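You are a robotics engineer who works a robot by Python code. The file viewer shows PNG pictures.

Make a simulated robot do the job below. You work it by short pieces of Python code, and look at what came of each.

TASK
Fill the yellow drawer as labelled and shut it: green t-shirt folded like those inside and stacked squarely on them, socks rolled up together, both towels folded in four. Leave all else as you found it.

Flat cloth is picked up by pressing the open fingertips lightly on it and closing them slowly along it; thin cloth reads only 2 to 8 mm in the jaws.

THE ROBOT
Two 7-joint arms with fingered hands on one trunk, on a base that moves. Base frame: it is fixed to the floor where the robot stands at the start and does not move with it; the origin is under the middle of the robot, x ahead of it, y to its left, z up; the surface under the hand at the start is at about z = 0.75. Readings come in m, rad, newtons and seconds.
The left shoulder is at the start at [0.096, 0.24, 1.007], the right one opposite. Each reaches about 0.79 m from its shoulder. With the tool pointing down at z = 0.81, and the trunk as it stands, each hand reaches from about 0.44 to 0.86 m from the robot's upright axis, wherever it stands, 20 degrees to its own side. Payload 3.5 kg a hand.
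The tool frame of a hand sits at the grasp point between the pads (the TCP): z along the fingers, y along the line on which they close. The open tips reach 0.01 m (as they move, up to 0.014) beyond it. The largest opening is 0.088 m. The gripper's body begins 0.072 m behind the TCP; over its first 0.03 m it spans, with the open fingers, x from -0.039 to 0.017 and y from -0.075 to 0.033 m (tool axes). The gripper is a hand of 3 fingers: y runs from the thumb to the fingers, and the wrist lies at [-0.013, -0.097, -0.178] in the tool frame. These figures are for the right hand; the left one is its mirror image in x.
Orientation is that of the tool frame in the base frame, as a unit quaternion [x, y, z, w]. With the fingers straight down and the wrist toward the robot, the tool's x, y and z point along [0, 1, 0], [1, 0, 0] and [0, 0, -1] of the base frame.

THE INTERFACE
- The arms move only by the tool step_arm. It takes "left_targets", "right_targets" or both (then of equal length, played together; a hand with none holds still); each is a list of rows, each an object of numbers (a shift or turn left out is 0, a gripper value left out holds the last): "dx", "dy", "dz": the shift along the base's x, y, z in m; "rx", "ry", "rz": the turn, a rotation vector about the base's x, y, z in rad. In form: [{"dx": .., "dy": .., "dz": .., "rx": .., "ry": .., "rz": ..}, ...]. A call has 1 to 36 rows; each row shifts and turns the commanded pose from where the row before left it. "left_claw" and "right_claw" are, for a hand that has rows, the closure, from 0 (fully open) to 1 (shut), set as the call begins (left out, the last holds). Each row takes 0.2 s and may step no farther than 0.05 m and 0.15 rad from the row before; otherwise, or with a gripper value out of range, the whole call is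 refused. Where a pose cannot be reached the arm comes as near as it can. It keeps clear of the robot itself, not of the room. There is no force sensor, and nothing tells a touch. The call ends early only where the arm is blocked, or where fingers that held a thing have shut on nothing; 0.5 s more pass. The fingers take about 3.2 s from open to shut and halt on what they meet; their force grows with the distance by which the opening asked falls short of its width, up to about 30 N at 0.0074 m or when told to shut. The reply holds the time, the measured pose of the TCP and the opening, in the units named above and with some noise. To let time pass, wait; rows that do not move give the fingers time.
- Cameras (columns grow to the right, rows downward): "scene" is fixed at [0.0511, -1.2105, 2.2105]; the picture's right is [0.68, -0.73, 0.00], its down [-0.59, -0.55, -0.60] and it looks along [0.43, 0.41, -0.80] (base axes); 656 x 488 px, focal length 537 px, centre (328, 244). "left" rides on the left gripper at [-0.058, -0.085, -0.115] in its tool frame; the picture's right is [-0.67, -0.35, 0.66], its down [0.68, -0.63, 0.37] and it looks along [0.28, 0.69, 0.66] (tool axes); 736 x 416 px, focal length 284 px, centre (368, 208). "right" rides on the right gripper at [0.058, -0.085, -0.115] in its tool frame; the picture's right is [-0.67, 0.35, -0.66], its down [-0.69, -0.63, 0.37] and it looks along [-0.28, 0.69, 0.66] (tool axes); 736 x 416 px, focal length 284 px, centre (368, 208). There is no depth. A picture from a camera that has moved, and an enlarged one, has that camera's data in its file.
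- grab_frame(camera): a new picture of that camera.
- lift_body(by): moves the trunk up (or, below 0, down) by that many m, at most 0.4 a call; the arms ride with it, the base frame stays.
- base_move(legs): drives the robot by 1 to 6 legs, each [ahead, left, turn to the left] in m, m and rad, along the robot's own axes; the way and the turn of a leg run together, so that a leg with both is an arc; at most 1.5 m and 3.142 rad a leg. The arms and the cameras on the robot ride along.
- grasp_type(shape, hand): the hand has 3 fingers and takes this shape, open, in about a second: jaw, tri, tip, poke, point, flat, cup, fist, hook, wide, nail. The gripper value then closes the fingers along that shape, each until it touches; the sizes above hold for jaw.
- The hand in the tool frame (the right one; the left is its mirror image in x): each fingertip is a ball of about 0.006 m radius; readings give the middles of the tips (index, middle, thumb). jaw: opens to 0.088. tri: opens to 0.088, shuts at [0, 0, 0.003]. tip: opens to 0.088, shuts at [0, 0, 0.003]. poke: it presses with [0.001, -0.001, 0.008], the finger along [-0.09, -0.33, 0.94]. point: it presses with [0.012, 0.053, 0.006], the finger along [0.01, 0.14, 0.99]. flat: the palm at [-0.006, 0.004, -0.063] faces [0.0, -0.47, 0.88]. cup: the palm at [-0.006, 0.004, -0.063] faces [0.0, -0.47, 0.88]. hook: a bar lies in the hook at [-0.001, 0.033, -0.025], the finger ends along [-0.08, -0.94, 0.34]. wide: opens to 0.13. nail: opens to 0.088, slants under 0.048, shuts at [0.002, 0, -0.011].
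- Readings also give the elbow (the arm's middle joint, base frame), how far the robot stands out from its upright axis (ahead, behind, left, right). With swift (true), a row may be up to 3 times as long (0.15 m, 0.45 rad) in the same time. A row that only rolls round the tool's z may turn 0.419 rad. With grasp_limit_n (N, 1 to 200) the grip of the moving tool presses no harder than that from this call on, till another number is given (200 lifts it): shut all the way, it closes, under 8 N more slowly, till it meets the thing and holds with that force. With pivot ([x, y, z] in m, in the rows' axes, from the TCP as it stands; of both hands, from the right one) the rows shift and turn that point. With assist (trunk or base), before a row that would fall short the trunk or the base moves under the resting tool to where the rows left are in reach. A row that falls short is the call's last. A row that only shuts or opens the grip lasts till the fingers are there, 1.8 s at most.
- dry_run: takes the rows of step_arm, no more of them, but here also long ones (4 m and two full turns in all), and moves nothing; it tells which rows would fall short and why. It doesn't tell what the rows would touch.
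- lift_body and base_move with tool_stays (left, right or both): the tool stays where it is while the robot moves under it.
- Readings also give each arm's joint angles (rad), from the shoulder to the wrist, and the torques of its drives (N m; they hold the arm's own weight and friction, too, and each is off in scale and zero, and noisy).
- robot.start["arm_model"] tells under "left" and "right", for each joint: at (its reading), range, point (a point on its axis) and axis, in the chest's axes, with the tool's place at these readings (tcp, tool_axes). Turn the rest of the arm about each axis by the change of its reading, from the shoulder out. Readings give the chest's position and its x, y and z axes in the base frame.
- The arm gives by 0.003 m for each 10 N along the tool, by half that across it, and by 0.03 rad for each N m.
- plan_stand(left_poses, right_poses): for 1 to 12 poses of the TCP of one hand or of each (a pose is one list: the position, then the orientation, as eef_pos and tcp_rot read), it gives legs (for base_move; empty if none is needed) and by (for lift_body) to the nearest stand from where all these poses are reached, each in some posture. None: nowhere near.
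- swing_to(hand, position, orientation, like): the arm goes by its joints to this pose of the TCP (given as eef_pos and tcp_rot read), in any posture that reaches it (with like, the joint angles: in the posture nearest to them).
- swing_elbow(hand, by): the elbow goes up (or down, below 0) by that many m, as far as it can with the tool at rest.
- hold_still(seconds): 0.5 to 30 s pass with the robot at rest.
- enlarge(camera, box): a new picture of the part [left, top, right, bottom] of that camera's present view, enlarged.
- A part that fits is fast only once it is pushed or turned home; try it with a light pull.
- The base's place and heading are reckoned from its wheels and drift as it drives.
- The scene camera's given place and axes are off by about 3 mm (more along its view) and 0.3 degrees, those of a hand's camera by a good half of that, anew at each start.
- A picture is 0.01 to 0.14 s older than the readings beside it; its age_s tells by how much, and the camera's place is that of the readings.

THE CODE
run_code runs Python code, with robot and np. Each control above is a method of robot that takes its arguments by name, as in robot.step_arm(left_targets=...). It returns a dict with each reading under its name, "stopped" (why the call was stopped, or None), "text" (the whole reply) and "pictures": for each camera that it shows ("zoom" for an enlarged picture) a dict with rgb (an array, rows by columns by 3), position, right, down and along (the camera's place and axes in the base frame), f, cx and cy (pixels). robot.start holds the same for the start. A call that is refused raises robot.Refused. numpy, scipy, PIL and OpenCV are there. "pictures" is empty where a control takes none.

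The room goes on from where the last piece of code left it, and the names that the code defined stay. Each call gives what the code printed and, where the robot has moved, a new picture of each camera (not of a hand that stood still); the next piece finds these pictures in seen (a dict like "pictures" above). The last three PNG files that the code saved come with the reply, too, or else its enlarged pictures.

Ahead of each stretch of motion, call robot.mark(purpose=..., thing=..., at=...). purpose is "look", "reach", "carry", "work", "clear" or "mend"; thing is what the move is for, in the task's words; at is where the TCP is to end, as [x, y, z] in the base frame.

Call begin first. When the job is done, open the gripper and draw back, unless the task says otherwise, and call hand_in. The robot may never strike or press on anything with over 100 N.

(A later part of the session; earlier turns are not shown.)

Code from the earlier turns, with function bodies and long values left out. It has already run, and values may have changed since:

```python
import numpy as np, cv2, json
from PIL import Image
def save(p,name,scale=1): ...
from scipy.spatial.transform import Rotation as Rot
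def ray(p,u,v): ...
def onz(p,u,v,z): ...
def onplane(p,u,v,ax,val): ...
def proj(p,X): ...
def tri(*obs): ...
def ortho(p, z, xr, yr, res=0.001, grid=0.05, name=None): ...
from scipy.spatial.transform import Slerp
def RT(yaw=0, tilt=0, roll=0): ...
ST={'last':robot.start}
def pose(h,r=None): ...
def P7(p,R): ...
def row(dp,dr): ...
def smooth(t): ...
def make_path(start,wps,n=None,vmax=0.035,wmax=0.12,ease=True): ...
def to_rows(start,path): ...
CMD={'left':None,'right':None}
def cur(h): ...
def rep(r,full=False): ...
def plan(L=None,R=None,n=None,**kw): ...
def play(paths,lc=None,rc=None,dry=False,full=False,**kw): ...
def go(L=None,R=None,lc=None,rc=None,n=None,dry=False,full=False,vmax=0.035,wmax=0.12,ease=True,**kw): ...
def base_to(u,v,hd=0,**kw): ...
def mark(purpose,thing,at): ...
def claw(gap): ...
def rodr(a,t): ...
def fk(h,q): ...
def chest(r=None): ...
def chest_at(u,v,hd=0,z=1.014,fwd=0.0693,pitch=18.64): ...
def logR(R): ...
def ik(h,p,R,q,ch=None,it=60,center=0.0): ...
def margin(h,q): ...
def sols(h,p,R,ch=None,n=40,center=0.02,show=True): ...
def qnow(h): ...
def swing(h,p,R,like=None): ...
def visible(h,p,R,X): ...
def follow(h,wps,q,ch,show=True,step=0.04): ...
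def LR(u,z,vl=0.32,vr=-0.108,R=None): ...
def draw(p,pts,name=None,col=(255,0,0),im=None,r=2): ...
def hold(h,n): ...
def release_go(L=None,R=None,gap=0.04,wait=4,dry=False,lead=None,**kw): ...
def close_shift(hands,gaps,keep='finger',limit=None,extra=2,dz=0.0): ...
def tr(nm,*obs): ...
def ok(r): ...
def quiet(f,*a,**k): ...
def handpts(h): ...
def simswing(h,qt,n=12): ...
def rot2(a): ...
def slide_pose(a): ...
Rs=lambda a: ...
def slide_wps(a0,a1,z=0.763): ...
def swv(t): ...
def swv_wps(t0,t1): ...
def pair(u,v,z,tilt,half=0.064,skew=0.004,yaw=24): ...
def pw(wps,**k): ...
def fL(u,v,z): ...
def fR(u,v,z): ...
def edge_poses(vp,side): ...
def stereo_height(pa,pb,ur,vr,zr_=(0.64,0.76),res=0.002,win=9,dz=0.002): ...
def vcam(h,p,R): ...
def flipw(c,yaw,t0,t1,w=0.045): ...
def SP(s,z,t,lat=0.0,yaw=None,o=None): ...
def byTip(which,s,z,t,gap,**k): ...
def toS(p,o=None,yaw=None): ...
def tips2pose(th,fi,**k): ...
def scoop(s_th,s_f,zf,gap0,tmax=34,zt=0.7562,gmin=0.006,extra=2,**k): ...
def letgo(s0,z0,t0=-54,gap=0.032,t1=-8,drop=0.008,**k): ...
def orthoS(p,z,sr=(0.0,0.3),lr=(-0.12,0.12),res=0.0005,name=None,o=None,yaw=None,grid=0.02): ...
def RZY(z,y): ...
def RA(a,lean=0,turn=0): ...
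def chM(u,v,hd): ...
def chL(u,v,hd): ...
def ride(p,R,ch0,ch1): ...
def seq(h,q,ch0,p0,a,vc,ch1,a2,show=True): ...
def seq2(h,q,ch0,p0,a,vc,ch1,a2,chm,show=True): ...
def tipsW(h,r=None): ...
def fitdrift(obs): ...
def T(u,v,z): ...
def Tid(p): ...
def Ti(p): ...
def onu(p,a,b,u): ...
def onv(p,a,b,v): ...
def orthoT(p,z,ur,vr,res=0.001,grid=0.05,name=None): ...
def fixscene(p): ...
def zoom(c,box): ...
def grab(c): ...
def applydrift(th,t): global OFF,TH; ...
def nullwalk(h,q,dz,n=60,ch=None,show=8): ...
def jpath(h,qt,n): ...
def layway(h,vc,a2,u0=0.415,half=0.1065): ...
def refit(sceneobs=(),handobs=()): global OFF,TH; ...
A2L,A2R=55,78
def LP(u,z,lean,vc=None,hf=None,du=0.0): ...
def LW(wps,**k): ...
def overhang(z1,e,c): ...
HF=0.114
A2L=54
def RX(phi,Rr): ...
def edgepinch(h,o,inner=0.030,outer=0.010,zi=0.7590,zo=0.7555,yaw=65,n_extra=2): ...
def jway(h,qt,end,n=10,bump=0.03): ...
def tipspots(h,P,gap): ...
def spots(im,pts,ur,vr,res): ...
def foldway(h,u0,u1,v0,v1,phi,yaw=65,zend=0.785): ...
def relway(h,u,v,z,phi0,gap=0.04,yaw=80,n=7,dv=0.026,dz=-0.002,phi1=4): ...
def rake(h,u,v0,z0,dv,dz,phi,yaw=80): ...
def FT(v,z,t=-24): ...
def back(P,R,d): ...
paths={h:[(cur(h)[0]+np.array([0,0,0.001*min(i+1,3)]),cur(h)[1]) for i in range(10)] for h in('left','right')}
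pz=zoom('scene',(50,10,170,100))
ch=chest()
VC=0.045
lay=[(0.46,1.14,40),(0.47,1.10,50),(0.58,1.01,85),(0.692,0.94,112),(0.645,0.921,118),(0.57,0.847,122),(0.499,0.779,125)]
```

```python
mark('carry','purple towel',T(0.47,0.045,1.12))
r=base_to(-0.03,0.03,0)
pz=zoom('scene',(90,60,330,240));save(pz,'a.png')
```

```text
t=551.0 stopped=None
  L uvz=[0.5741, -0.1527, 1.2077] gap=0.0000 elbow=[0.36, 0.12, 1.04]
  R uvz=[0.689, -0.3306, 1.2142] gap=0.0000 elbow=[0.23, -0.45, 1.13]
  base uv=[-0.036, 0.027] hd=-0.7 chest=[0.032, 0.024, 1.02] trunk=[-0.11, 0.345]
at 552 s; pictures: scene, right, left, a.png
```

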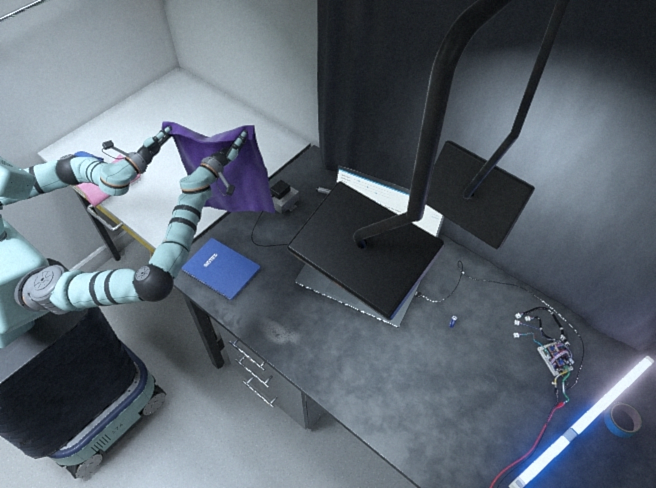

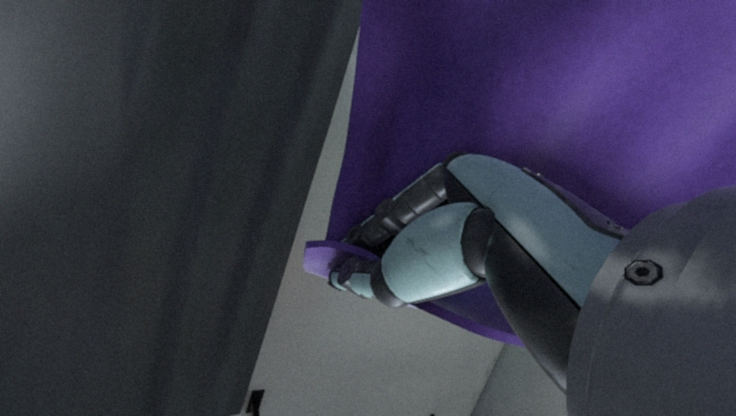

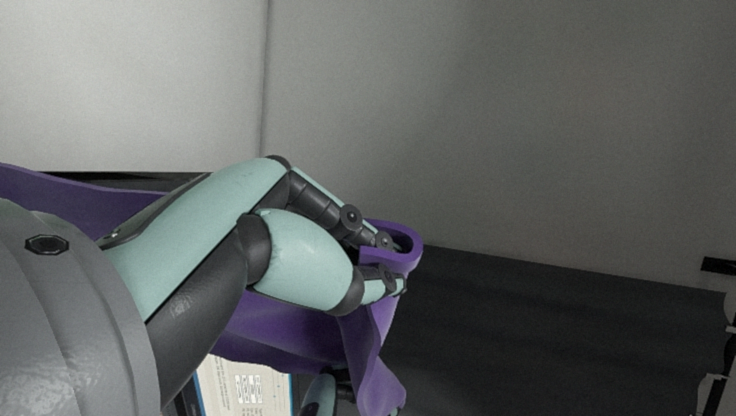

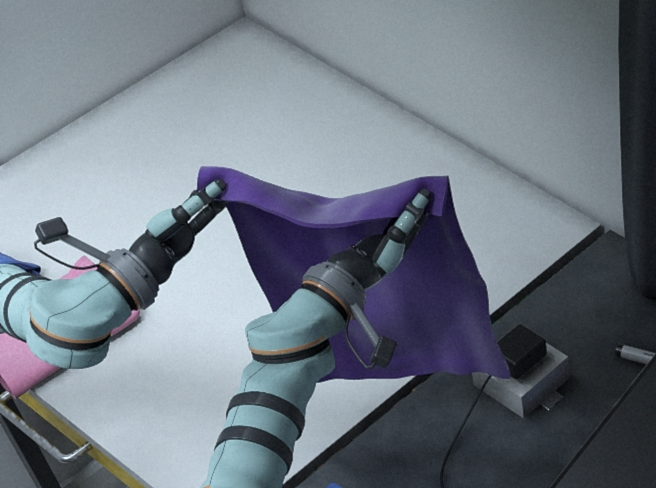

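```python
pz2=zoom('scene',(145,100,265,190))
tl=tipsW('left');trr=tipsW('right')
im=draw(pz2,list(tl)+list(trr));Image.fromarray(im).save('a.png')
print(np.round(proj(pz2,tl),1),np.round(proj(pz2,trr),1))
pl=grab('left')
K=[T(1.145,0.635,0.75),T(1.145,-0.148,0.75),T(1.145,0.2,0.75),T(0.9,-0.148,0.75),T(1.145,0.635,1.0)]
print(proj(pl,K));draw(pl,K,'b.png')
lay=[(0.47,1.15,60),(0.47,1.10,65),(0.58,1.01,90),(0.692,0.94,112),(0.645,0.921,118),(0.57,0.847,122),(0.499,0.779,125)]
cl=pose('left');cr=pose('right')
for nm,c in(('low',chest()),('mid',chM(-0.036,0.027,0))):
    print(nm);W=LW(lay)
    follow('left',[(tuple(Ti(cl[0])),cl[1])]+[(tuple(Ti(p)),R_) for p,R_ in W['L']],qnow('left'),c)
    follow('right',[(tuple(Ti(cr[0])),cr[1])]+[(tuple(Ti(p)),R_) for p,R_ in W['R']],qnow('right'),c)
```

```text
[[139.1 150.3]
 [164.2 174.5]
 [144.3 166.8]] [[571.9 196.3]
 [544.  177.9]
 [554.7 192.5]]
[[ 277.07228991 -165.60272065]
 [ 259.34320804  166.57044375]
 [ 266.49439652   32.58533819]
 [ 185.01192223  165.07208337]
 [ 380.17273174 -180.45580346]]
low
l [ 0.57 -0.15  1.21] e=0.000 m=0.49 [ 2.    0.09 -0.88  1.31  0.45 -1.92 -1.99] elb [0.37 0.13 1.05] wr [ 0.38 -0.14  1.16]
l [0.47 0.16 1.15] e=0.000 m=0.03 [ 1.23  0.8   0.06  2.48  1.56 -2.06 -2.08] elb [0.33 0.41 0.92] wr [0.29 0.25 1.16]
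l [0.47 0.16 1.1 ] e=0.013 m=0.03 [ 1.11  0.91 -0.    2.48  1.5  -1.87 -2.11] elb [0.31 0.45 0.92] wr [0.3  0.26 1.13]
l [0.58 0.16 1.01] e=0.000 m=0.08 [ 1.14  0.86 -0.19  2.06  1.61 -1.8  -2.22] elb [0.32 0.43 0.91] wr [0.43 0.25 1.11]
l [0.69 0.16 0.94] e=0.000 m=0.54 [ 1.4   0.71 -0.35  1.32  1.78 -1.85 -2.46] elb [0.36 0.37 0.94] wr [0.59 0.25 1.09]
l [0.64 0.16 0.92] e=0.000 m=0.64 [ 1.32  0.79 -0.38  1.5   1.92 -1.92 -2.27] elb [0.35 0.39 0.93] wr [0.56 0.25 1.08]
l [0.57 0.16 0.85] e=0.000 m=0.69 [ 1.06  0.86 -0.39  1.83  1.88 -1.84 -2.15] elb [0.3  0.43 0.89] wr [0.49 0.25 1.01]
l [0.5  0.16 0.78] e=0.000 m=0.45 [ 0.81  0.88 -0.4   2.06  1.76 -1.74 -2.12] elb [0.25 0.46 0.85] wr [0.43 0.25 0.95]
r [ 0.69 -0.33  1.21] e=0.000 m=0.87 [ 2.    1.51 -1.44  1.64  0.18 -0.51 -0.74] elb [ 0.24 -0.46  1.12] wr [ 0.49 -0.33  1.16]
r [ 0.47 -0.07  1.15] e=0.000 m=0.18 [ 2.48  0.92 -1.51  2.32  1.77 -2.42 -0.16] elb [ 0.31 -0.3   1.22] wr [ 0.27 -0.02  1.15]
r [ 0.47 -0.07  1.1 ] e=0.000 m=0.16 [ 2.45  0.88 -1.58  2.36  1.77 -2.39 -0.08] elb [ 0.32 -0.29  1.21] wr [ 0.27 -0.02  1.12]
r [ 0.58 -0.07  1.01] e=0.000 m=0.24 [ 2.07  0.86 -1.37  1.93  1.61 -2.02 -0.76] elb [ 0.36 -0.3   1.12] wr [ 0.41 -0.02  1.11]
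r [ 0.69 -0.07  0.94] e=0.000 m=0.73 [ 1.94  0.59 -1.26  1.16  1.7  -1.83 -1.43] elb [ 0.39 -0.24  1.06] wr [ 0.57 -0.02  1.09]
r [ 0.64 -0.07  0.92] e=0.000 m=0.92 [ 1.92  0.66 -1.27  1.36  1.86 -1.94 -1.27] elb [ 0.38 -0.26  1.06] wr [ 0.54 -0.02  1.09]
r [ 0.57 -0.07  0.85] e=0.000 m=0.82 [ 1.82  0.74 -1.35  1.69  1.86 -1.93 -1.02] elb [ 0.38 -0.29  1.04] wr [ 0.48 -0.02  1.02]
r [ 0.5  -0.07  0.78] e=0.000 m=0.60 [ 1.73  0.74 -1.44  1.92  1.78 -1.89 -0.81] elb [ 0.38 -0.3   1.01] wr [ 0.41 -0.02  0.96]
mid
l [ 0.57 -0.15  1.21] e=0.000 m=0.43 [ 1.76  0.03 -1.08  1.19  0.31 -1.74 -1.84] elb [0.33 0.14 1.12] wr [ 0.38 -0.14  1.16]
l [0.47 0.16 1.15] e=0.000 m=0.06 [ 0.98  1.28 -0.54  2.46  0.83 -1.12 -2.03] elb [0.2  0.52 1.09] wr [0.29 0.25 1.16]
l [0.47 0.16 1.1 ] e=0.000 m=0.05 [ 0.89  1.24 -0.58  2.46  0.78 -1.11 -2.03] elb [0.2  0.52 1.06] wr [0.29 0.25 1.12]
l [0.58 0.16 1.01] e=0.000 m=0.17 [ 1.15  1.1  -0.85  1.92  1.3  -0.99 -2.37] elb [0.25 0.48 1.07] wr [0.43 0.25 1.11]
l [0.69 0.16 0.94] e=0.000 m=0.13 [ 1.37  0.7  -0.88  1.    1.87 -1.27 -2.87] elb [0.32 0.37 1.07] wr [0.59 0.25 1.09]
l [0.64 0.16 0.92] e=0.000 m=0.24 [ 1.28  0.78 -0.86  1.23  1.88 -1.35 -2.68] elb [0.31 0.4  1.05] wr [0.56 0.25 1.08]
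l [0.57 0.16 0.85] e=0.000 m=0.38 [ 1.06  0.86 -0.87  1.53  1.76 -1.27 -2.54] elb [0.27 0.43 1.01] wr [0.49 0.25 1.01]
l [0.5  0.16 0.78] e=0.000 m=0.49 [ 0.87  0.9  -0.9   1.72  1.6  -1.17 -2.47] elb [0.23 0.46 0.98] wr [0.43 0.25 0.95]
r [ 0.69 -0.33  1.21] e=0.000 m=0.99 [ 1.57  1.35 -1.36  1.53 -0.32 -0.56 -0.31] elb [ 0.23 -0.44  1.18] wr [ 0.49 -0.33  1.16]
r [ 0.47 -0.07  1.15] e=0.000 m=0.21 [ 1.85  0.8  -1.42  2.3   1.48 -2.66 -0.08] elb [ 0.33 -0.3   1.2 ] wr [ 0.27 -0.02  1.15]
r [ 0.47 -0.07  1.1 ] e=0.000 m=0.22 [ 1.89  0.77 -1.57  2.29  1.45 -2.53 -0.02] elb [ 0.33 -0.29  1.2 ] wr [ 0.27 -0.02  1.12]
r [ 0.58 -0.07  1.01] e=0.000 m=0.32 [ 1.71  0.74 -1.44  1.81  1.27 -1.83 -0.83] elb [ 0.34 -0.29  1.15] wr [ 0.41 -0.02  1.11]
r [ 0.69 -0.07  0.94] e=0.000 m=0.82 [ 1.67  0.41 -1.33  0.88  1.5  -1.52 -1.63] elb [ 0.35 -0.2   1.11] wr [ 0.57 -0.02  1.09]
r [ 0.64 -0.07  0.92] e=0.000 m=0.87 [ 1.63  0.5  -1.32  1.12  1.6  -1.67 -1.47] elb [ 0.35 -0.23  1.11] wr [ 0.54 -0.02  1.09]
r [ 0.57 -0.07  0.85] e=0.000 m=0.94 [ 1.5   0.58 -1.39  1.43  1.56 -1.69 -1.23] elb [ 0.34 -0.27  1.08] wr [ 0.48 -0.02  1.02]
r [ 0.5  -0.07  0.78] e=0.000 m=0.90 [ 1.38  0.59 -1.47  1.62  1.47 -1.69 -1.05] elb [ 0.33 -0.28  1.04] wr [ 0.41 -0.02  0.96]
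at 554 s; pictures: a.png, b.png
```

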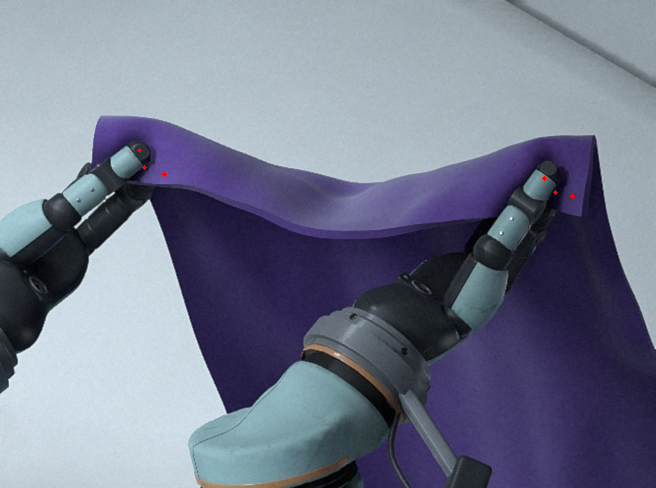

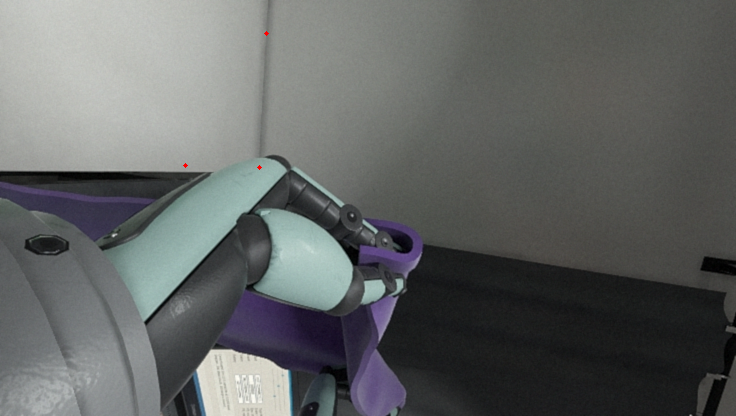

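```python
pzr=robot.enlarge(camera='scene',box=[145,100,265,190])['pictures']['zoom']
refit(sceneobs=[(pzr,(137,156),tl[2]),(pzr,(547,173),trr[2])])
print(proj(pl,K))
CMD['left']=CMD['right']=None
rep(ST['last'])
du0=0.06
lay=[(0.47+du0,1.14,65),(0.47+du0,1.10,68),(0.58+du0,1.01,90),(0.692+du0,0.94,112),(0.645+du0,0.921,118),(0.57+du0,0.847,122),(0.499+du0,0.779,125)]
cl=pose('left');cr=pose('right');c=chest();W=LW(lay)
follow('left',[(tuple(Ti(cl[0])),cl[1])]+[(tuple(Ti(p)),R_) for p,R_ in W['L']],qnow('left'),c)
follow('right',[(tuple(Ti(cr[0])),cr[1])]+[(tuple(Ti(p)),R_) for p,R_ in W['R']],qnow('right'),c)
r=go(**W,dry=True)
```

```text
TH-TH0 -0.12 deg OFF [ 0.0043 -0.0043] res mm [0.3 0.3]
[[ 277.07228991 -165.60272065]
 [ 259.34320804  166.57044375]
 [ 266.49439652   32.58533819]
 [ 185.01192223  165.07208337]
 [ 380.17273174 -180.45580346]]
t=551.0 stopped=None
  L uvz=[0.5767, -0.143, 1.2077] gap=0.0000 elbow=[0.36, 0.13, 1.04]
  R uvz=[0.6965, -0.3176, 1.2142] gap=0.0000 elbow=[0.24, -0.45, 1.13]
  base uv=[-0.038, 0.019] hd=0.9 chest=[0.029, 0.019, 1.02] trunk=[-0.11, 0.345]
l [ 0.58 -0.14  1.21] e=0.000 m=0.49 [ 2.    0.09 -0.88  1.31  0.45 -1.92 -1.99] elb [0.36 0.13 1.05] wr [ 0.38 -0.13  1.16]
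l [0.53 0.16 1.14] e=0.000 m=0.27 [ 1.25  0.89 -0.09  2.24  1.44 -1.74 -2.28] elb [0.32 0.43 0.94] wr [0.35 0.25 1.16]
l [0.53 0.16 1.1 ] e=0.000 m=0.23 [ 1.15  0.88 -0.1   2.29  1.41 -1.71 -2.28] elb [0.3  0.44 0.92] wr [0.35 0.25 1.13]
l [0.64 0.16 1.01] e=0.000 m=0.34 [ 1.26  0.8  -0.28  1.77  1.55 -1.66 -2.45] elb [0.33 0.41 0.93] wr [0.49 0.25 1.11]
l [0.75 0.16 0.94] e=0.000 m=0.19 [ 1.63  0.56 -0.38  0.77  1.68 -1.72 -2.81] elb [0.38 0.31 0.99] wr [0.65 0.25 1.09]
l [0.7  0.16 0.92] e=0.000 m=0.34 [ 1.5   0.63 -0.38  1.07  1.81 -1.89 -2.54] elb [0.37 0.34 0.96] wr [0.62 0.25 1.08]
l [0.63 0.16 0.85] e=0.000 m=0.55 [ 1.2   0.72 -0.4   1.49  1.84 -1.87 -2.34] elb [0.33 0.39 0.9 ] wr [0.55 0.25 1.01]
l [0.56 0.16 0.78] e=0.000 m=0.69 [ 0.96  0.77 -0.41  1.76  1.78 -1.78 -2.27] elb [0.28 0.42 0.85] wr [0.49 0.25 0.95]
r [ 0.7  -0.32  1.21] e=0.000 m=0.87 [ 2.    1.51 -1.44  1.64  0.18 -0.51 -0.74] elb [ 0.25 -0.45  1.12] wr [ 0.5  -0.32  1.16]
r [ 0.53 -0.07  1.14] e=0.000 m=0.35 [ 2.38  0.94 -1.5   2.14  1.57 -2.19 -0.46] elb [ 0.33 -0.3   1.2 ] wr [ 0.33 -0.02  1.16]
r [ 0.53 -0.07  1.1 ] e=0.000 m=0.34 [ 2.33  0.92 -1.53  2.17  1.57 -2.2  -0.4 ] elb [ 0.34 -0.3   1.18] wr [ 0.33 -0.02  1.13]
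r [ 0.64 -0.07  1.01] e=0.000 m=0.43 [ 2.06  0.82 -1.41  1.7   1.5  -1.84 -0.98] elb [ 0.37 -0.29  1.11] wr [ 0.47 -0.02  1.11]
r [ 0.75 -0.07  0.94] e=0.000 m=0.61 [ 1.98  0.41 -1.27  0.65  1.65 -1.65 -1.77] elb [ 0.39 -0.18  1.06] wr [ 0.63 -0.02  1.09]
r [ 0.7  -0.07  0.92] e=0.000 m=0.80 [ 1.93  0.53 -1.25  0.97  1.77 -1.84 -1.54] elb [ 0.39 -0.22  1.06] wr [ 0.6  -0.02  1.09]
r [ 0.63 -0.07  0.85] e=0.000 m=0.99 [ 1.8   0.67 -1.31  1.41  1.8  -1.88 -1.23] elb [ 0.39 -0.27  1.03] wr [ 0.54 -0.02  1.02]
r [ 0.56 -0.07  0.78] e=0.000 m=0.83 [ 1.7   0.71 -1.39  1.68  1.75 -1.86 -1.02] elb [ 0.38 -0.29  1.  ] wr [ 0.47 -0.02  0.96]
dry 29 rows: every row is in reach
left fingertips at the last pose, as now bent (base frame): [[0.562, 0.189, 0.776], [0.555, 0.174, 0.78], [0.564, 0.182, 0.786]]
right fingertips at the last pose, as now bent (base frame): [[0.569, -0.051, 0.774], [0.571, -0.036, 0.775], [0.575, -0.046, 0.783]]
at 554 s; pictures: scene, 803_zoom.png
```

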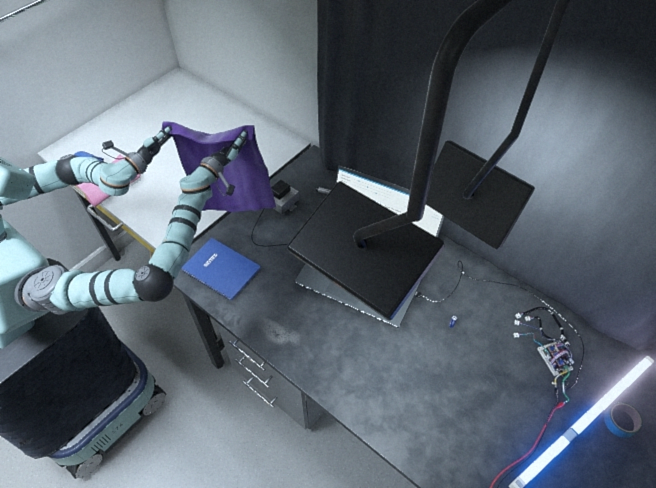

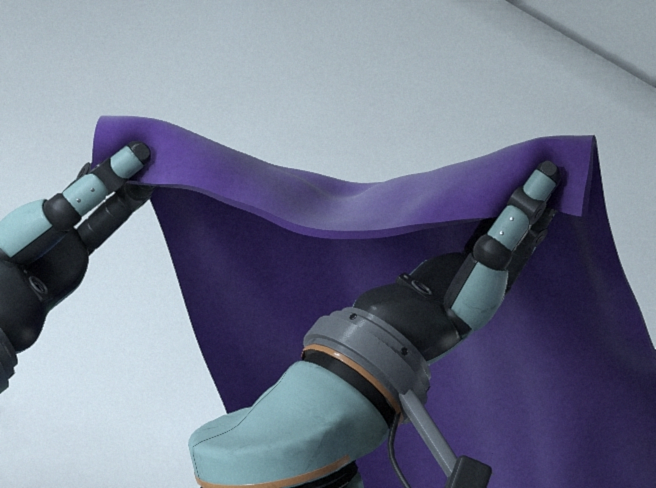

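```python
du0=0.045
Lh,Rh=LP(0.47+du0,1.14,65)
cl=cur('left');cr=cur('right')
def mid(a,b,f,dz=0): return (a[0]+(b[0]-a[0])*f+np.array([0,0,dz]),Slerp([0,1],Rot.concatenate([a[1],b[1]]))(f))
L=[mid(cl,Lh,0.5,0.02),Lh];R=[mid(cr,Rh,0.5,0.02),Rh]
P=plan(L,R,vmax=0.028)
print([round(float(np.linalg.norm(a[0]-b[0])),3) for a,b in zip(P['left'],P['right'])])
r=play(P,dry=True)
if ok(r):
    mark('carry','purple towel',Lh[0])
    play(P,full=True)
    pz=zoom('scene',(70,90,250,260));save(pz,'a.png')
```

```text
[0.211, 0.21, 0.209, 0.208, 0.208, 0.209, 0.21, 0.212, 0.214, 0.217, 0.22, 0.223, 0.226, 0.228]
dry 14 rows: every row is in reach
left fingertips at the last pose, as now bent (base frame): [[0.517, 0.187, 1.143], [0.511, 0.172, 1.139], [0.51, 0.179, 1.15]]
right fingertips at the last pose, as now bent (base frame): [[0.527, -0.053, 1.138], [0.527, -0.038, 1.141], [0.522, -0.048, 1.148]]
t=558.4 stopped=None
  L uvz=[0.5163, 0.1585, 1.1394] gap=0.0000 elbow=[0.34, 0.36, 0.9] err=[1.3, -0.5, -0.6] 0.2deg
    q=[1.267, 0.571, 0.082, 2.306, 1.527, -2.171, -2.229] tau=[11.09, 4.13, 2.95, 0.38, -0.27, 0.19, -0.09]
  R uvz=[0.5162, -0.068, 1.1385] gap=0.0000 elbow=[0.29, -0.29, 1.25] err=[1.2, 1.0, -1.5] 0.4deg
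    q=[2.66, 0.944, -1.778, 2.199, 1.592, -1.979, -0.408] tau=[10.36, 2.25, 4.43, -2.46, -0.52, -0.55, -0.11]
  base uv=[-0.038, 0.019] hd=0.9 chest=[0.03, 0.021, 1.02] trunk=[-0.11, 0.345]
  >> left joints allow a turn about the tool's z of: [3.316, -3.142]
  >> right joints allow a turn about the tool's z of: [4.712, -1.571]
at 559 s; pictures: scene, right, left, a.png
```

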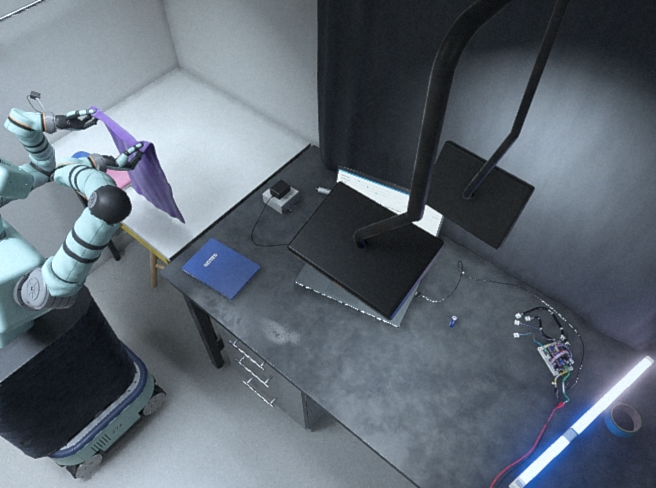

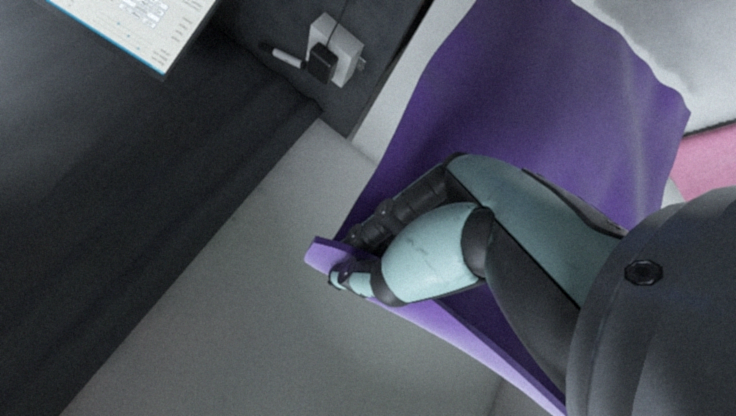

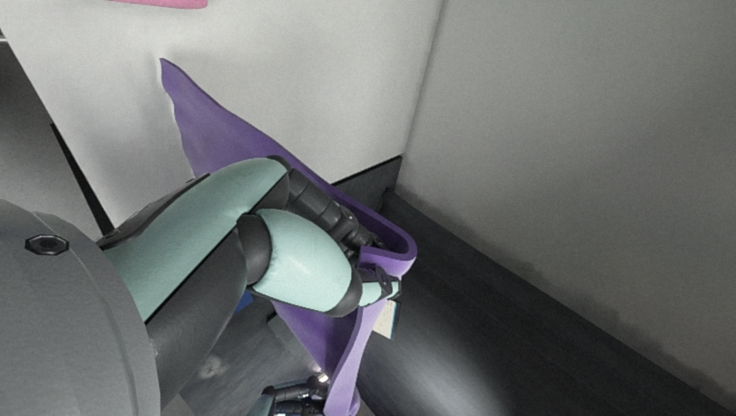

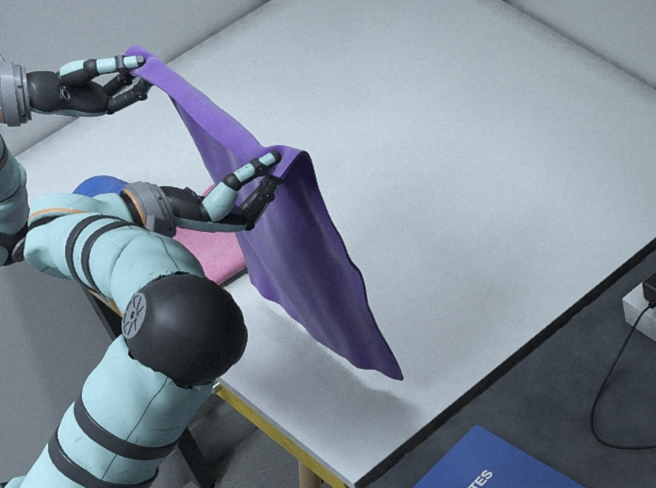

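```python
pl=grab('left');pr=grab('right');pz=zoom('scene',(70,90,250,260))
save(pl,'b.png');save(pr,'c.png');save(pz,'a.png')
a=tr('left bottom',(pl,161,59),(pr,690,114))
print(np.round(Ti(onz(pz,403,379,a[2])),3),np.round(Ti(onz(pz,251,283,a[2])),3))
```

```text
left bottom [0.5291 0.1664 0.7849] [0.0001, 0.0001]
[ 0.554 -0.1    0.785] [0.534 0.162 0.785]
at 560 s; pictures: b.png, c.png, a.png
```

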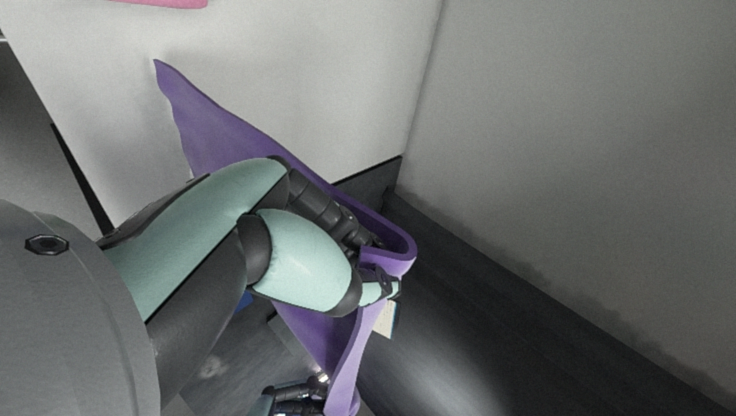

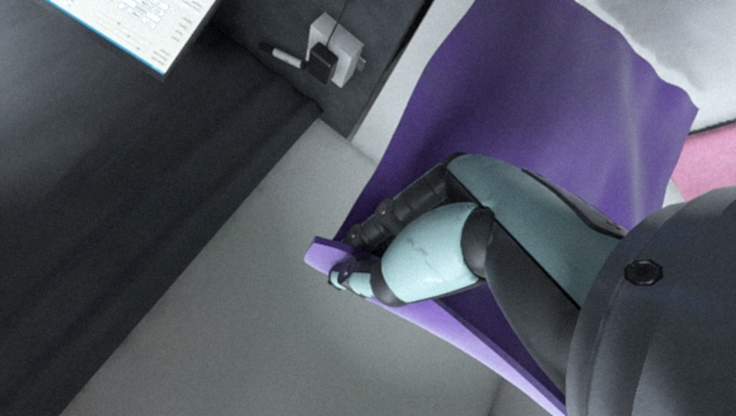

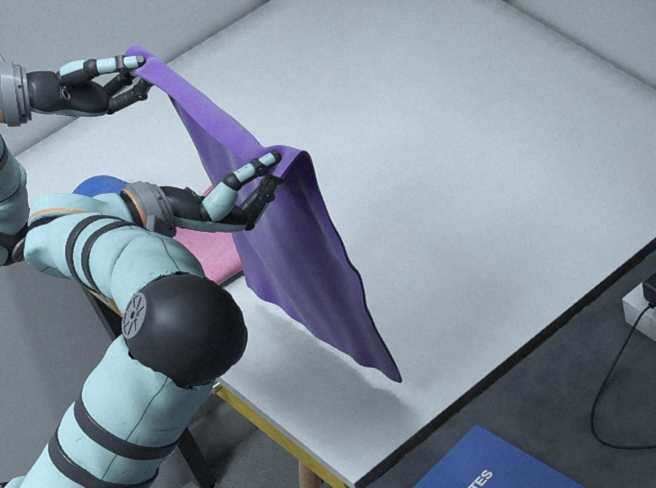

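```python
lay1=[(0.516,1.11,67),(0.555,1.075,77),(0.65,1.0,96),(0.738,0.94,112)]
W=LW(lay1)
r=go(**W,dry=True,vmax=0.022)
if ok(r):
    mark('work','purple towel',W['L'][-1][0])
    go(**W,vmax=0.022,full=True)
    pz=zoom('scene',(90,100,270,250));save(pz,'a.png')
    ps=grab('scene')
    im=orthoT(pz,0.753,(0.40,0.85),(-0.16,0.30),res=0.0007,name='b.png')
```

```text
dry 17 rows: every row is in reach
left fingertips at the last pose, as now bent (base frame): [[0.738, 0.193, 0.938], [0.733, 0.183, 0.94], [0.739, 0.188, 0.948]]
right fingertips at the last pose, as now bent (base frame): [[0.748, -0.042, 0.936], [0.75, -0.027, 0.938], [0.752, -0.037, 0.946]]
t=564.5 stopped=None
  L uvz=[0.74, 0.1595, 0.9396] gap=0.0000 elbow=[0.38, 0.29, 0.96] err=[2.0, 0.5, -0.4] 0.3deg
    q=[1.541, 0.422, -0.003, 0.934, 1.457, -1.991, -2.693] tau=[16.98, 4.77, 2.08, 4.88, 0.04, 0.24, -0.02]
  R uvz=[0.739, -0.0686, 0.9382] gap=0.0000 elbow=[0.39, -0.2, 1.1] err=[1.0, 0.4, -1.8] 0.3deg
    q=[2.082, 0.532, -1.573, 0.881, 1.852, -1.545, -1.663] tau=[16.86, 4.76, 4.48, -1.34, -0.38, -0.14, -0.07]
  base uv=[-0.038, 0.019] hd=0.9 chest=[0.031, 0.022, 1.02] trunk=[-0.11, 0.345]
  >> left joints allow a turn about the tool's z of: [5.585, -3.665]
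  >> right joints allow a turn about the tool's z of: [4.189, -2.793]
at 565 s; pictures: scene, right, left, a.png, b.png
```

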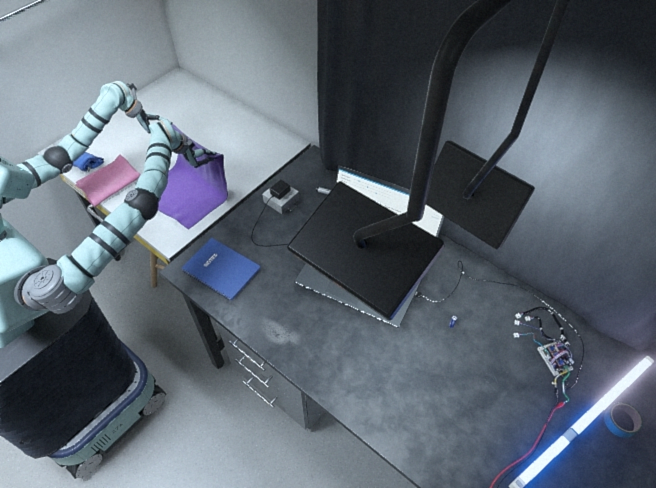

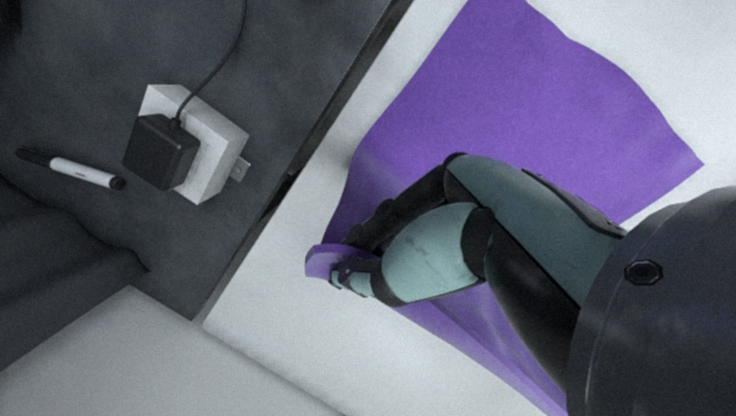

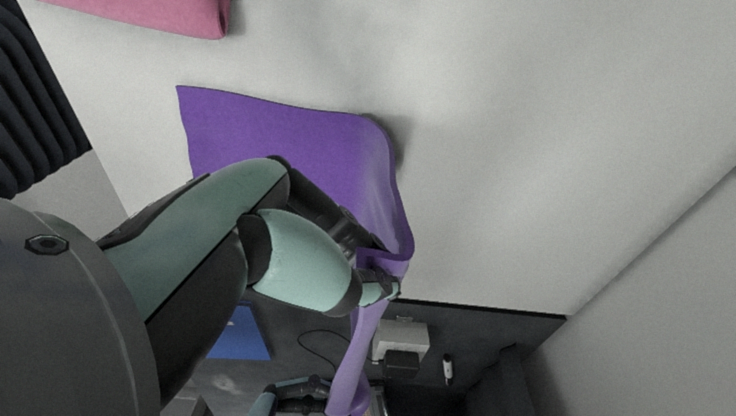

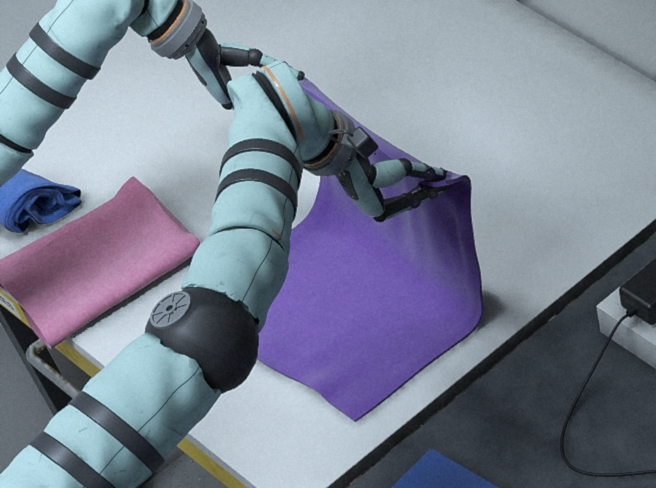

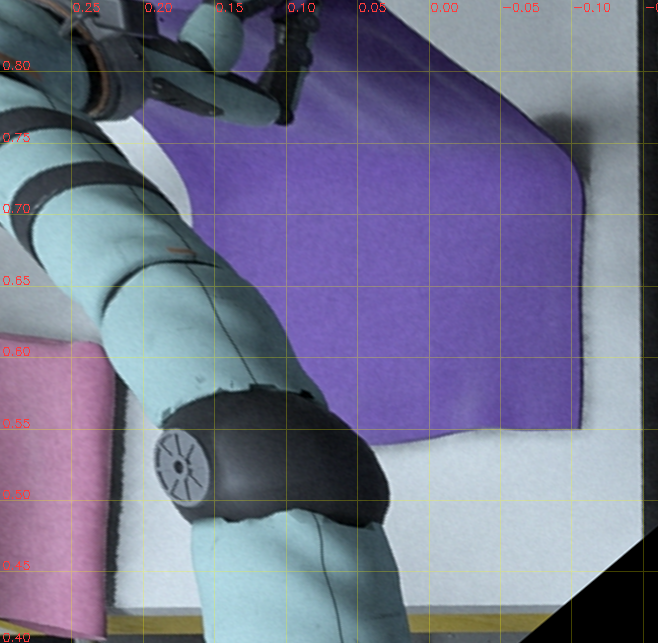

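```python
pl=grab('left');pr=grab('right')
a=orthoT(pl,0.753,(0.45,0.80),(-0.14,0.26),res=0.0007,name='a.png')
b=orthoT(pr,0.753,(0.45,0.80),(-0.14,0.26),res=0.0007,name='b.png')
print('free left',np.round(Ti(onz(pl,176,86,0.753)),4),np.round(Ti(onz(pr,704,164,0.753)),4),'free right',np.round(Ti(onz(pz,356,421,0.753)),4))
pz3=zoom('scene',(150,105,235,175));save(pz3,'c.png')
print(Ti(tipsW('left')),Ti(tipsW('right')))
```

```text
free left [0.536 0.164 0.753] [0.5375 0.1681 0.753 ] free right [ 0.5509 -0.1068  0.753 ]
[[0.74366592 0.15981462 0.93801207]
 [0.73829855 0.15090683 0.93880105]
 [0.74421669 0.15543399 0.94815735]] [[ 0.7394935  -0.0760455   0.93404497]
 [ 0.74273908 -0.06080667  0.93687061]
 [ 0.74478358 -0.07089566  0.94568947]]
at 565 s; pictures: a.png, b.png, c.png
```

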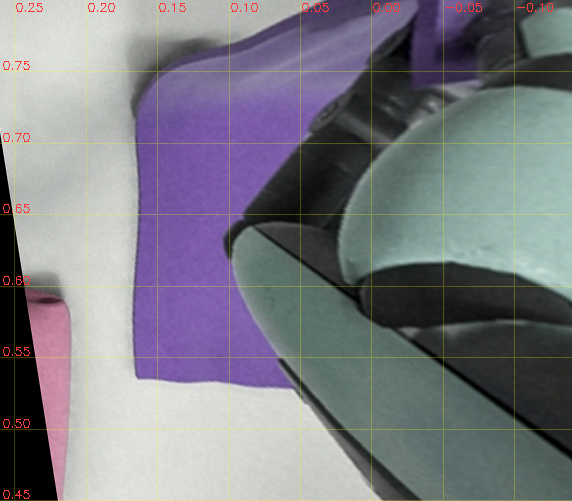

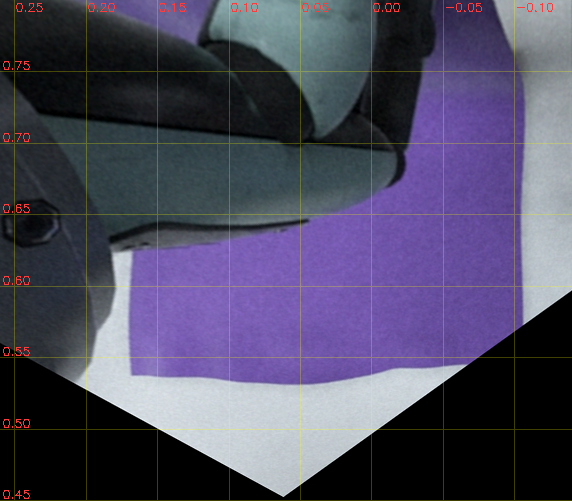

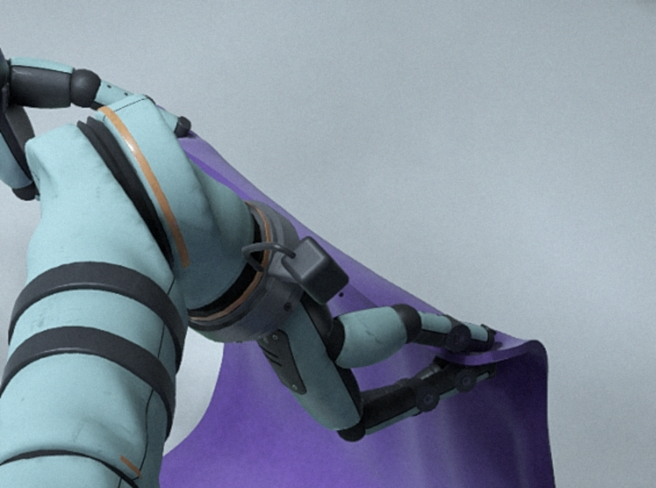

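```python
uf=0.5605
lay2=[(uf+0.146,0.921,116),(uf+0.071,0.847,121),(uf+0.013,0.79,124),(uf,0.779,125)]
W=LW(lay2,vc=0.035,du=-0.005)
r=go(**W,dry=True,vmax=0.02)
if ok(r):
    mark('work','purple towel',W['L'][-1][0])
    go(**W,vmax=0.02,full=True)
    pz=zoom('scene',(110,120,270,250));save(pz,'a.png')
    pl=grab('left');pr=grab('right')
    a=orthoT(pl,0.758,(0.45,0.80),(-0.14,0.26),res=0.0007,name='b.png')
    b=orthoT(pr,0.758,(0.45,0.80),(-0.14,0.26),res=0.0007,name='c.png')
```

```text
dry 15 rows: every row is in reach
left fingertips at the last pose, as now bent (base frame): [[0.556, 0.174, 0.776], [0.551, 0.164, 0.779], [0.559, 0.169, 0.786]]
right fingertips at the last pose, as now bent (base frame): [[0.575, -0.062, 0.774], [0.578, -0.045, 0.775], [0.581, -0.056, 0.783]]
t=568.7 stopped=None
  L uvz=[0.5561, 0.1489, 0.7791] gap=0.0000 elbow=[0.26, 0.34, 0.79] err=[0.6, -0.1, 0.1] 0.2deg
    q=[0.874, 0.401, -0.096, 1.798, 1.728, -2.286, -2.133] tau=[11.53, 3.66, 2.93, 4.22, 0.03, 0.16, -0.04]
  R uvz=[0.5667, -0.0788, 0.7776] gap=0.0000 elbow=[0.38, -0.28, 1.08] err=[1.2, 0.2, -1.4] 0.2deg
    q=[1.976, 0.75, -1.765, 1.698, 1.796, -1.478, -1.115] tau=[14.35, 3.44, 5.55, -0.23, -0.21, -0.26, -0.08]
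  base uv=[-0.038, 0.019] hd=0.9 chest=[0.03, 0.021, 1.02] trunk=[-0.11, 0.345]
  >> left joints allow a turn about the tool's z of: [3.84, -2.793]
  >> right joints allow a turn about the tool's z of: [4.189, -3.316]
at 569 s; pictures: scene, right, left, a.png, b.png, c.png
```

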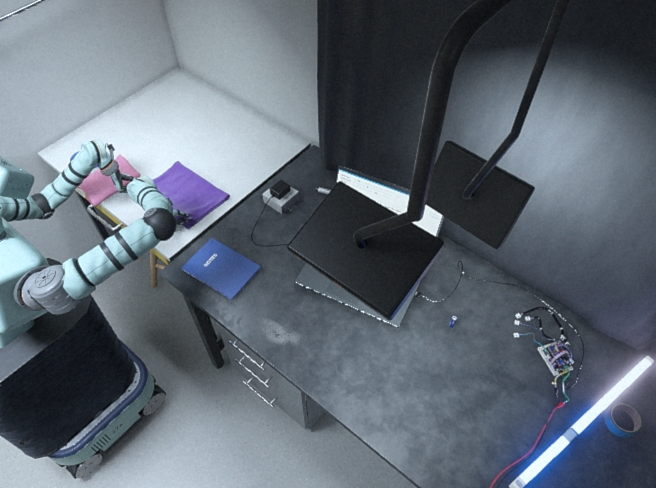

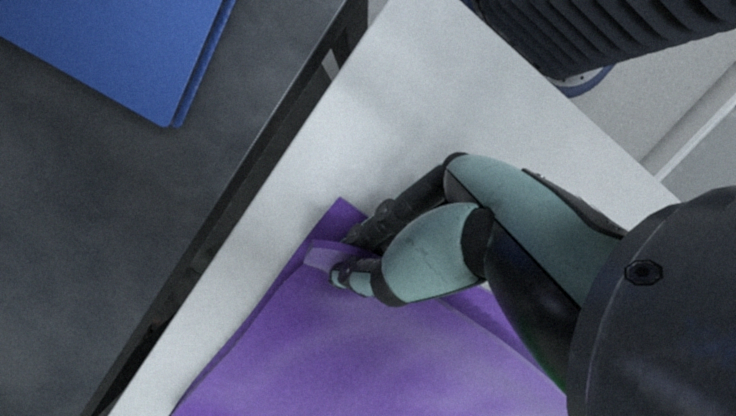

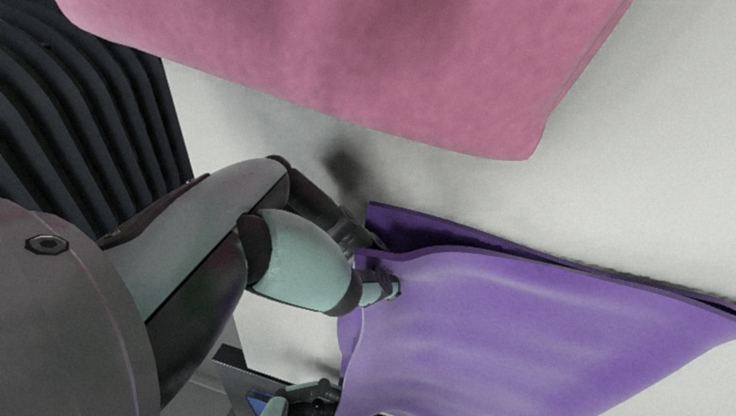

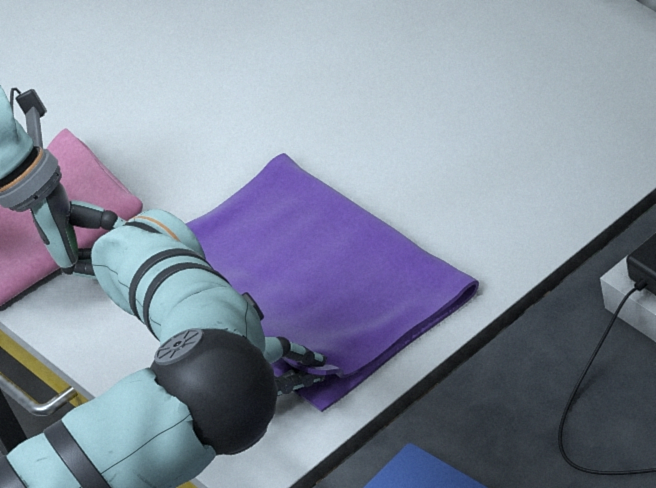

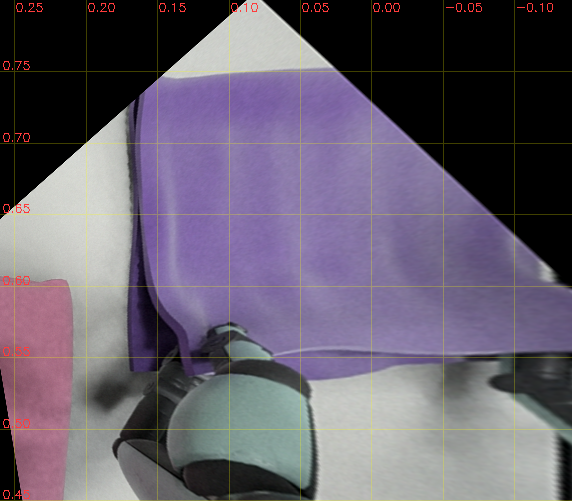

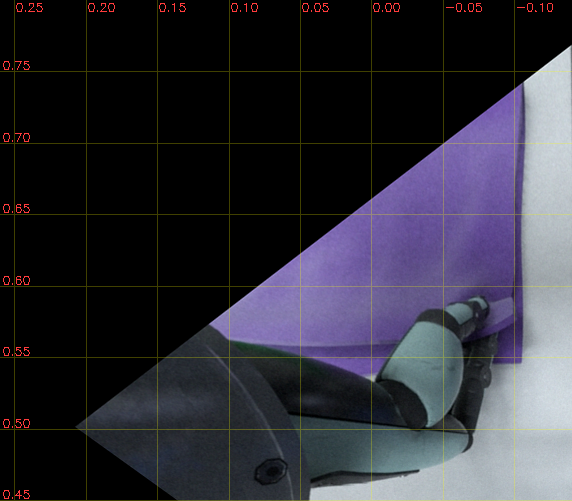

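```python
for z in(0.778,0.785,0.792):
    print(z,'L',np.round(Ti(onz(pl,356,252,z)),3),'R',np.round(Ti(onz(pr,313,241,z)),3),np.round(Ti(onz(pr,304,262,z)),3))
print('bottom',np.round(Ti(onz(pl,369,202,0.753)),3),np.round(Ti(onz(pr,340,197,0.753)),3))
pz4=zoom('scene',(170,195,210,225));save(pz4,'a.png')
print('fold',[np.round(Ti(onz(pz,*xy,0.765)),3).tolist() for xy in[(283,153),(380,215),(478,280)]])
```

```text
0.778 L [0.542 0.148 0.778] R [ 0.569 -0.102  0.778] [ 0.582 -0.099  0.778]
0.785 L [0.542 0.156 0.785] R [ 0.566 -0.103  0.785] [ 0.578 -0.1    0.785]
0.792 L [0.543 0.163 0.792] R [ 0.564 -0.103  0.792] [ 0.575 -0.1    0.792]
bottom [0.54  0.164 0.753] [ 0.547 -0.104  0.753]
fold [[0.74, 0.167, 0.765], [0.745, 0.028, 0.765], [0.748, -0.108, 0.765]]
at 569 s; pictures: a.png
```

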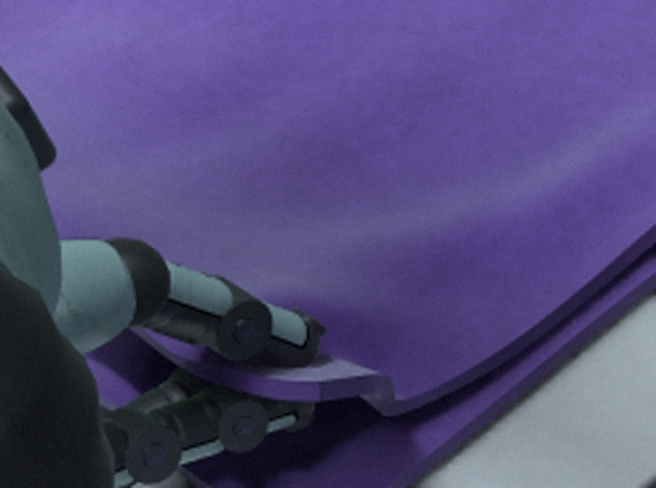

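```python
mark('clear','purple towel',T(0.50,0.035,0.80))
go(R=[(cur('right')[0]+T(-0.009,0,0)-T(0,0,0),cur('right')[1])],L=[(cur('left')[0]+T(-0.002,0.002,0)-T(0,0,0),cur('left')[1])],n=2)
def D(u,v,z): return T(u,v,z)-T(0,0,0)
paths={}
for h in('left','right'):
    p,Rr=cur(h)
    paths[h]=[(p+D(0,0,0.0015*(i+1)),Rr) for i in range(4)]+[(p+D(-0.05*f,0,0.006+0.012*f*f),Rr) for f in(0.1,0.25,0.45,0.7,1.0)]
play(paths,lc=claw(0.026),rc=claw(0.026),grasp_limit_n=1,full=True)
pz=zoom('scene',(110,120,270,250));save(pz,'a.png')
pl=grab('left');pr=grab('right')
a=orthoT(pl,0.757,(0.45,0.80),(-0.14,0.26),res=0.0007,name='b.png')
b=orthoT(pr,0.757,(0.45,0.80),(-0.14,0.26),res=0.0007,name='c.png')
```

```text
t=569.5 stopped=None
  L uvz=[0.5542, 0.1506, 0.7784] gap=0.0000 elbow=[0.26, 0.34, 0.79] err=[0.7, -0.4, -0.6] 0.2deg
  R uvz=[0.5577, -0.0785, 0.7776] gap=0.0000 elbow=[0.38, -0.28, 1.08] err=[1.2, 0.5, -1.4] 0.2deg
  base uv=[-0.038, 0.019] hd=0.9 chest=[0.03, 0.021, 1.02] trunk=[-0.11, 0.345]
  >> left joints allow a turn about the tool's z of: [3.84, -2.793]
  >> right joints allow a turn about the tool's z of: [4.189, -3.316]
t=571.8 stopped=None
  L uvz=[0.5047, 0.1506, 0.7962] gap=0.0265 elbow=[0.25, 0.37, 0.79] err=[1.2, -0.4, -0.8] 0.3deg
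    q=[0.803, 0.508, -0.143, 2.033, 1.864, -2.316, -1.932] tau=[10.41, 4.2, 3.23, 3.71, 0.1, 0.16, -0.03]
  R uvz=[0.5082, -0.0788, 0.7956] gap=0.0278 elbow=[0.38, -0.29, 1.1] err=[1.7, 0.2, -1.4] 0.3deg
    q=[2.058, 0.808, -1.787, 1.953, 1.815, -1.524, -0.909] tau=[13.97, 3.35, 5.3, 0.01, -0.09, -0.26, -0.01]
  base uv=[-0.038, 0.019] hd=0.9 chest=[0.031, 0.021, 1.02] trunk=[-0.11, 0.345]
  >> left joints allow a turn about the tool's z of: [3.491, -2.618]
  >> right joints allow a turn about the tool's z of: [4.363, -3.491]
at 572 s; pictures: scene, right, left, a.png, b.png, c.png
```

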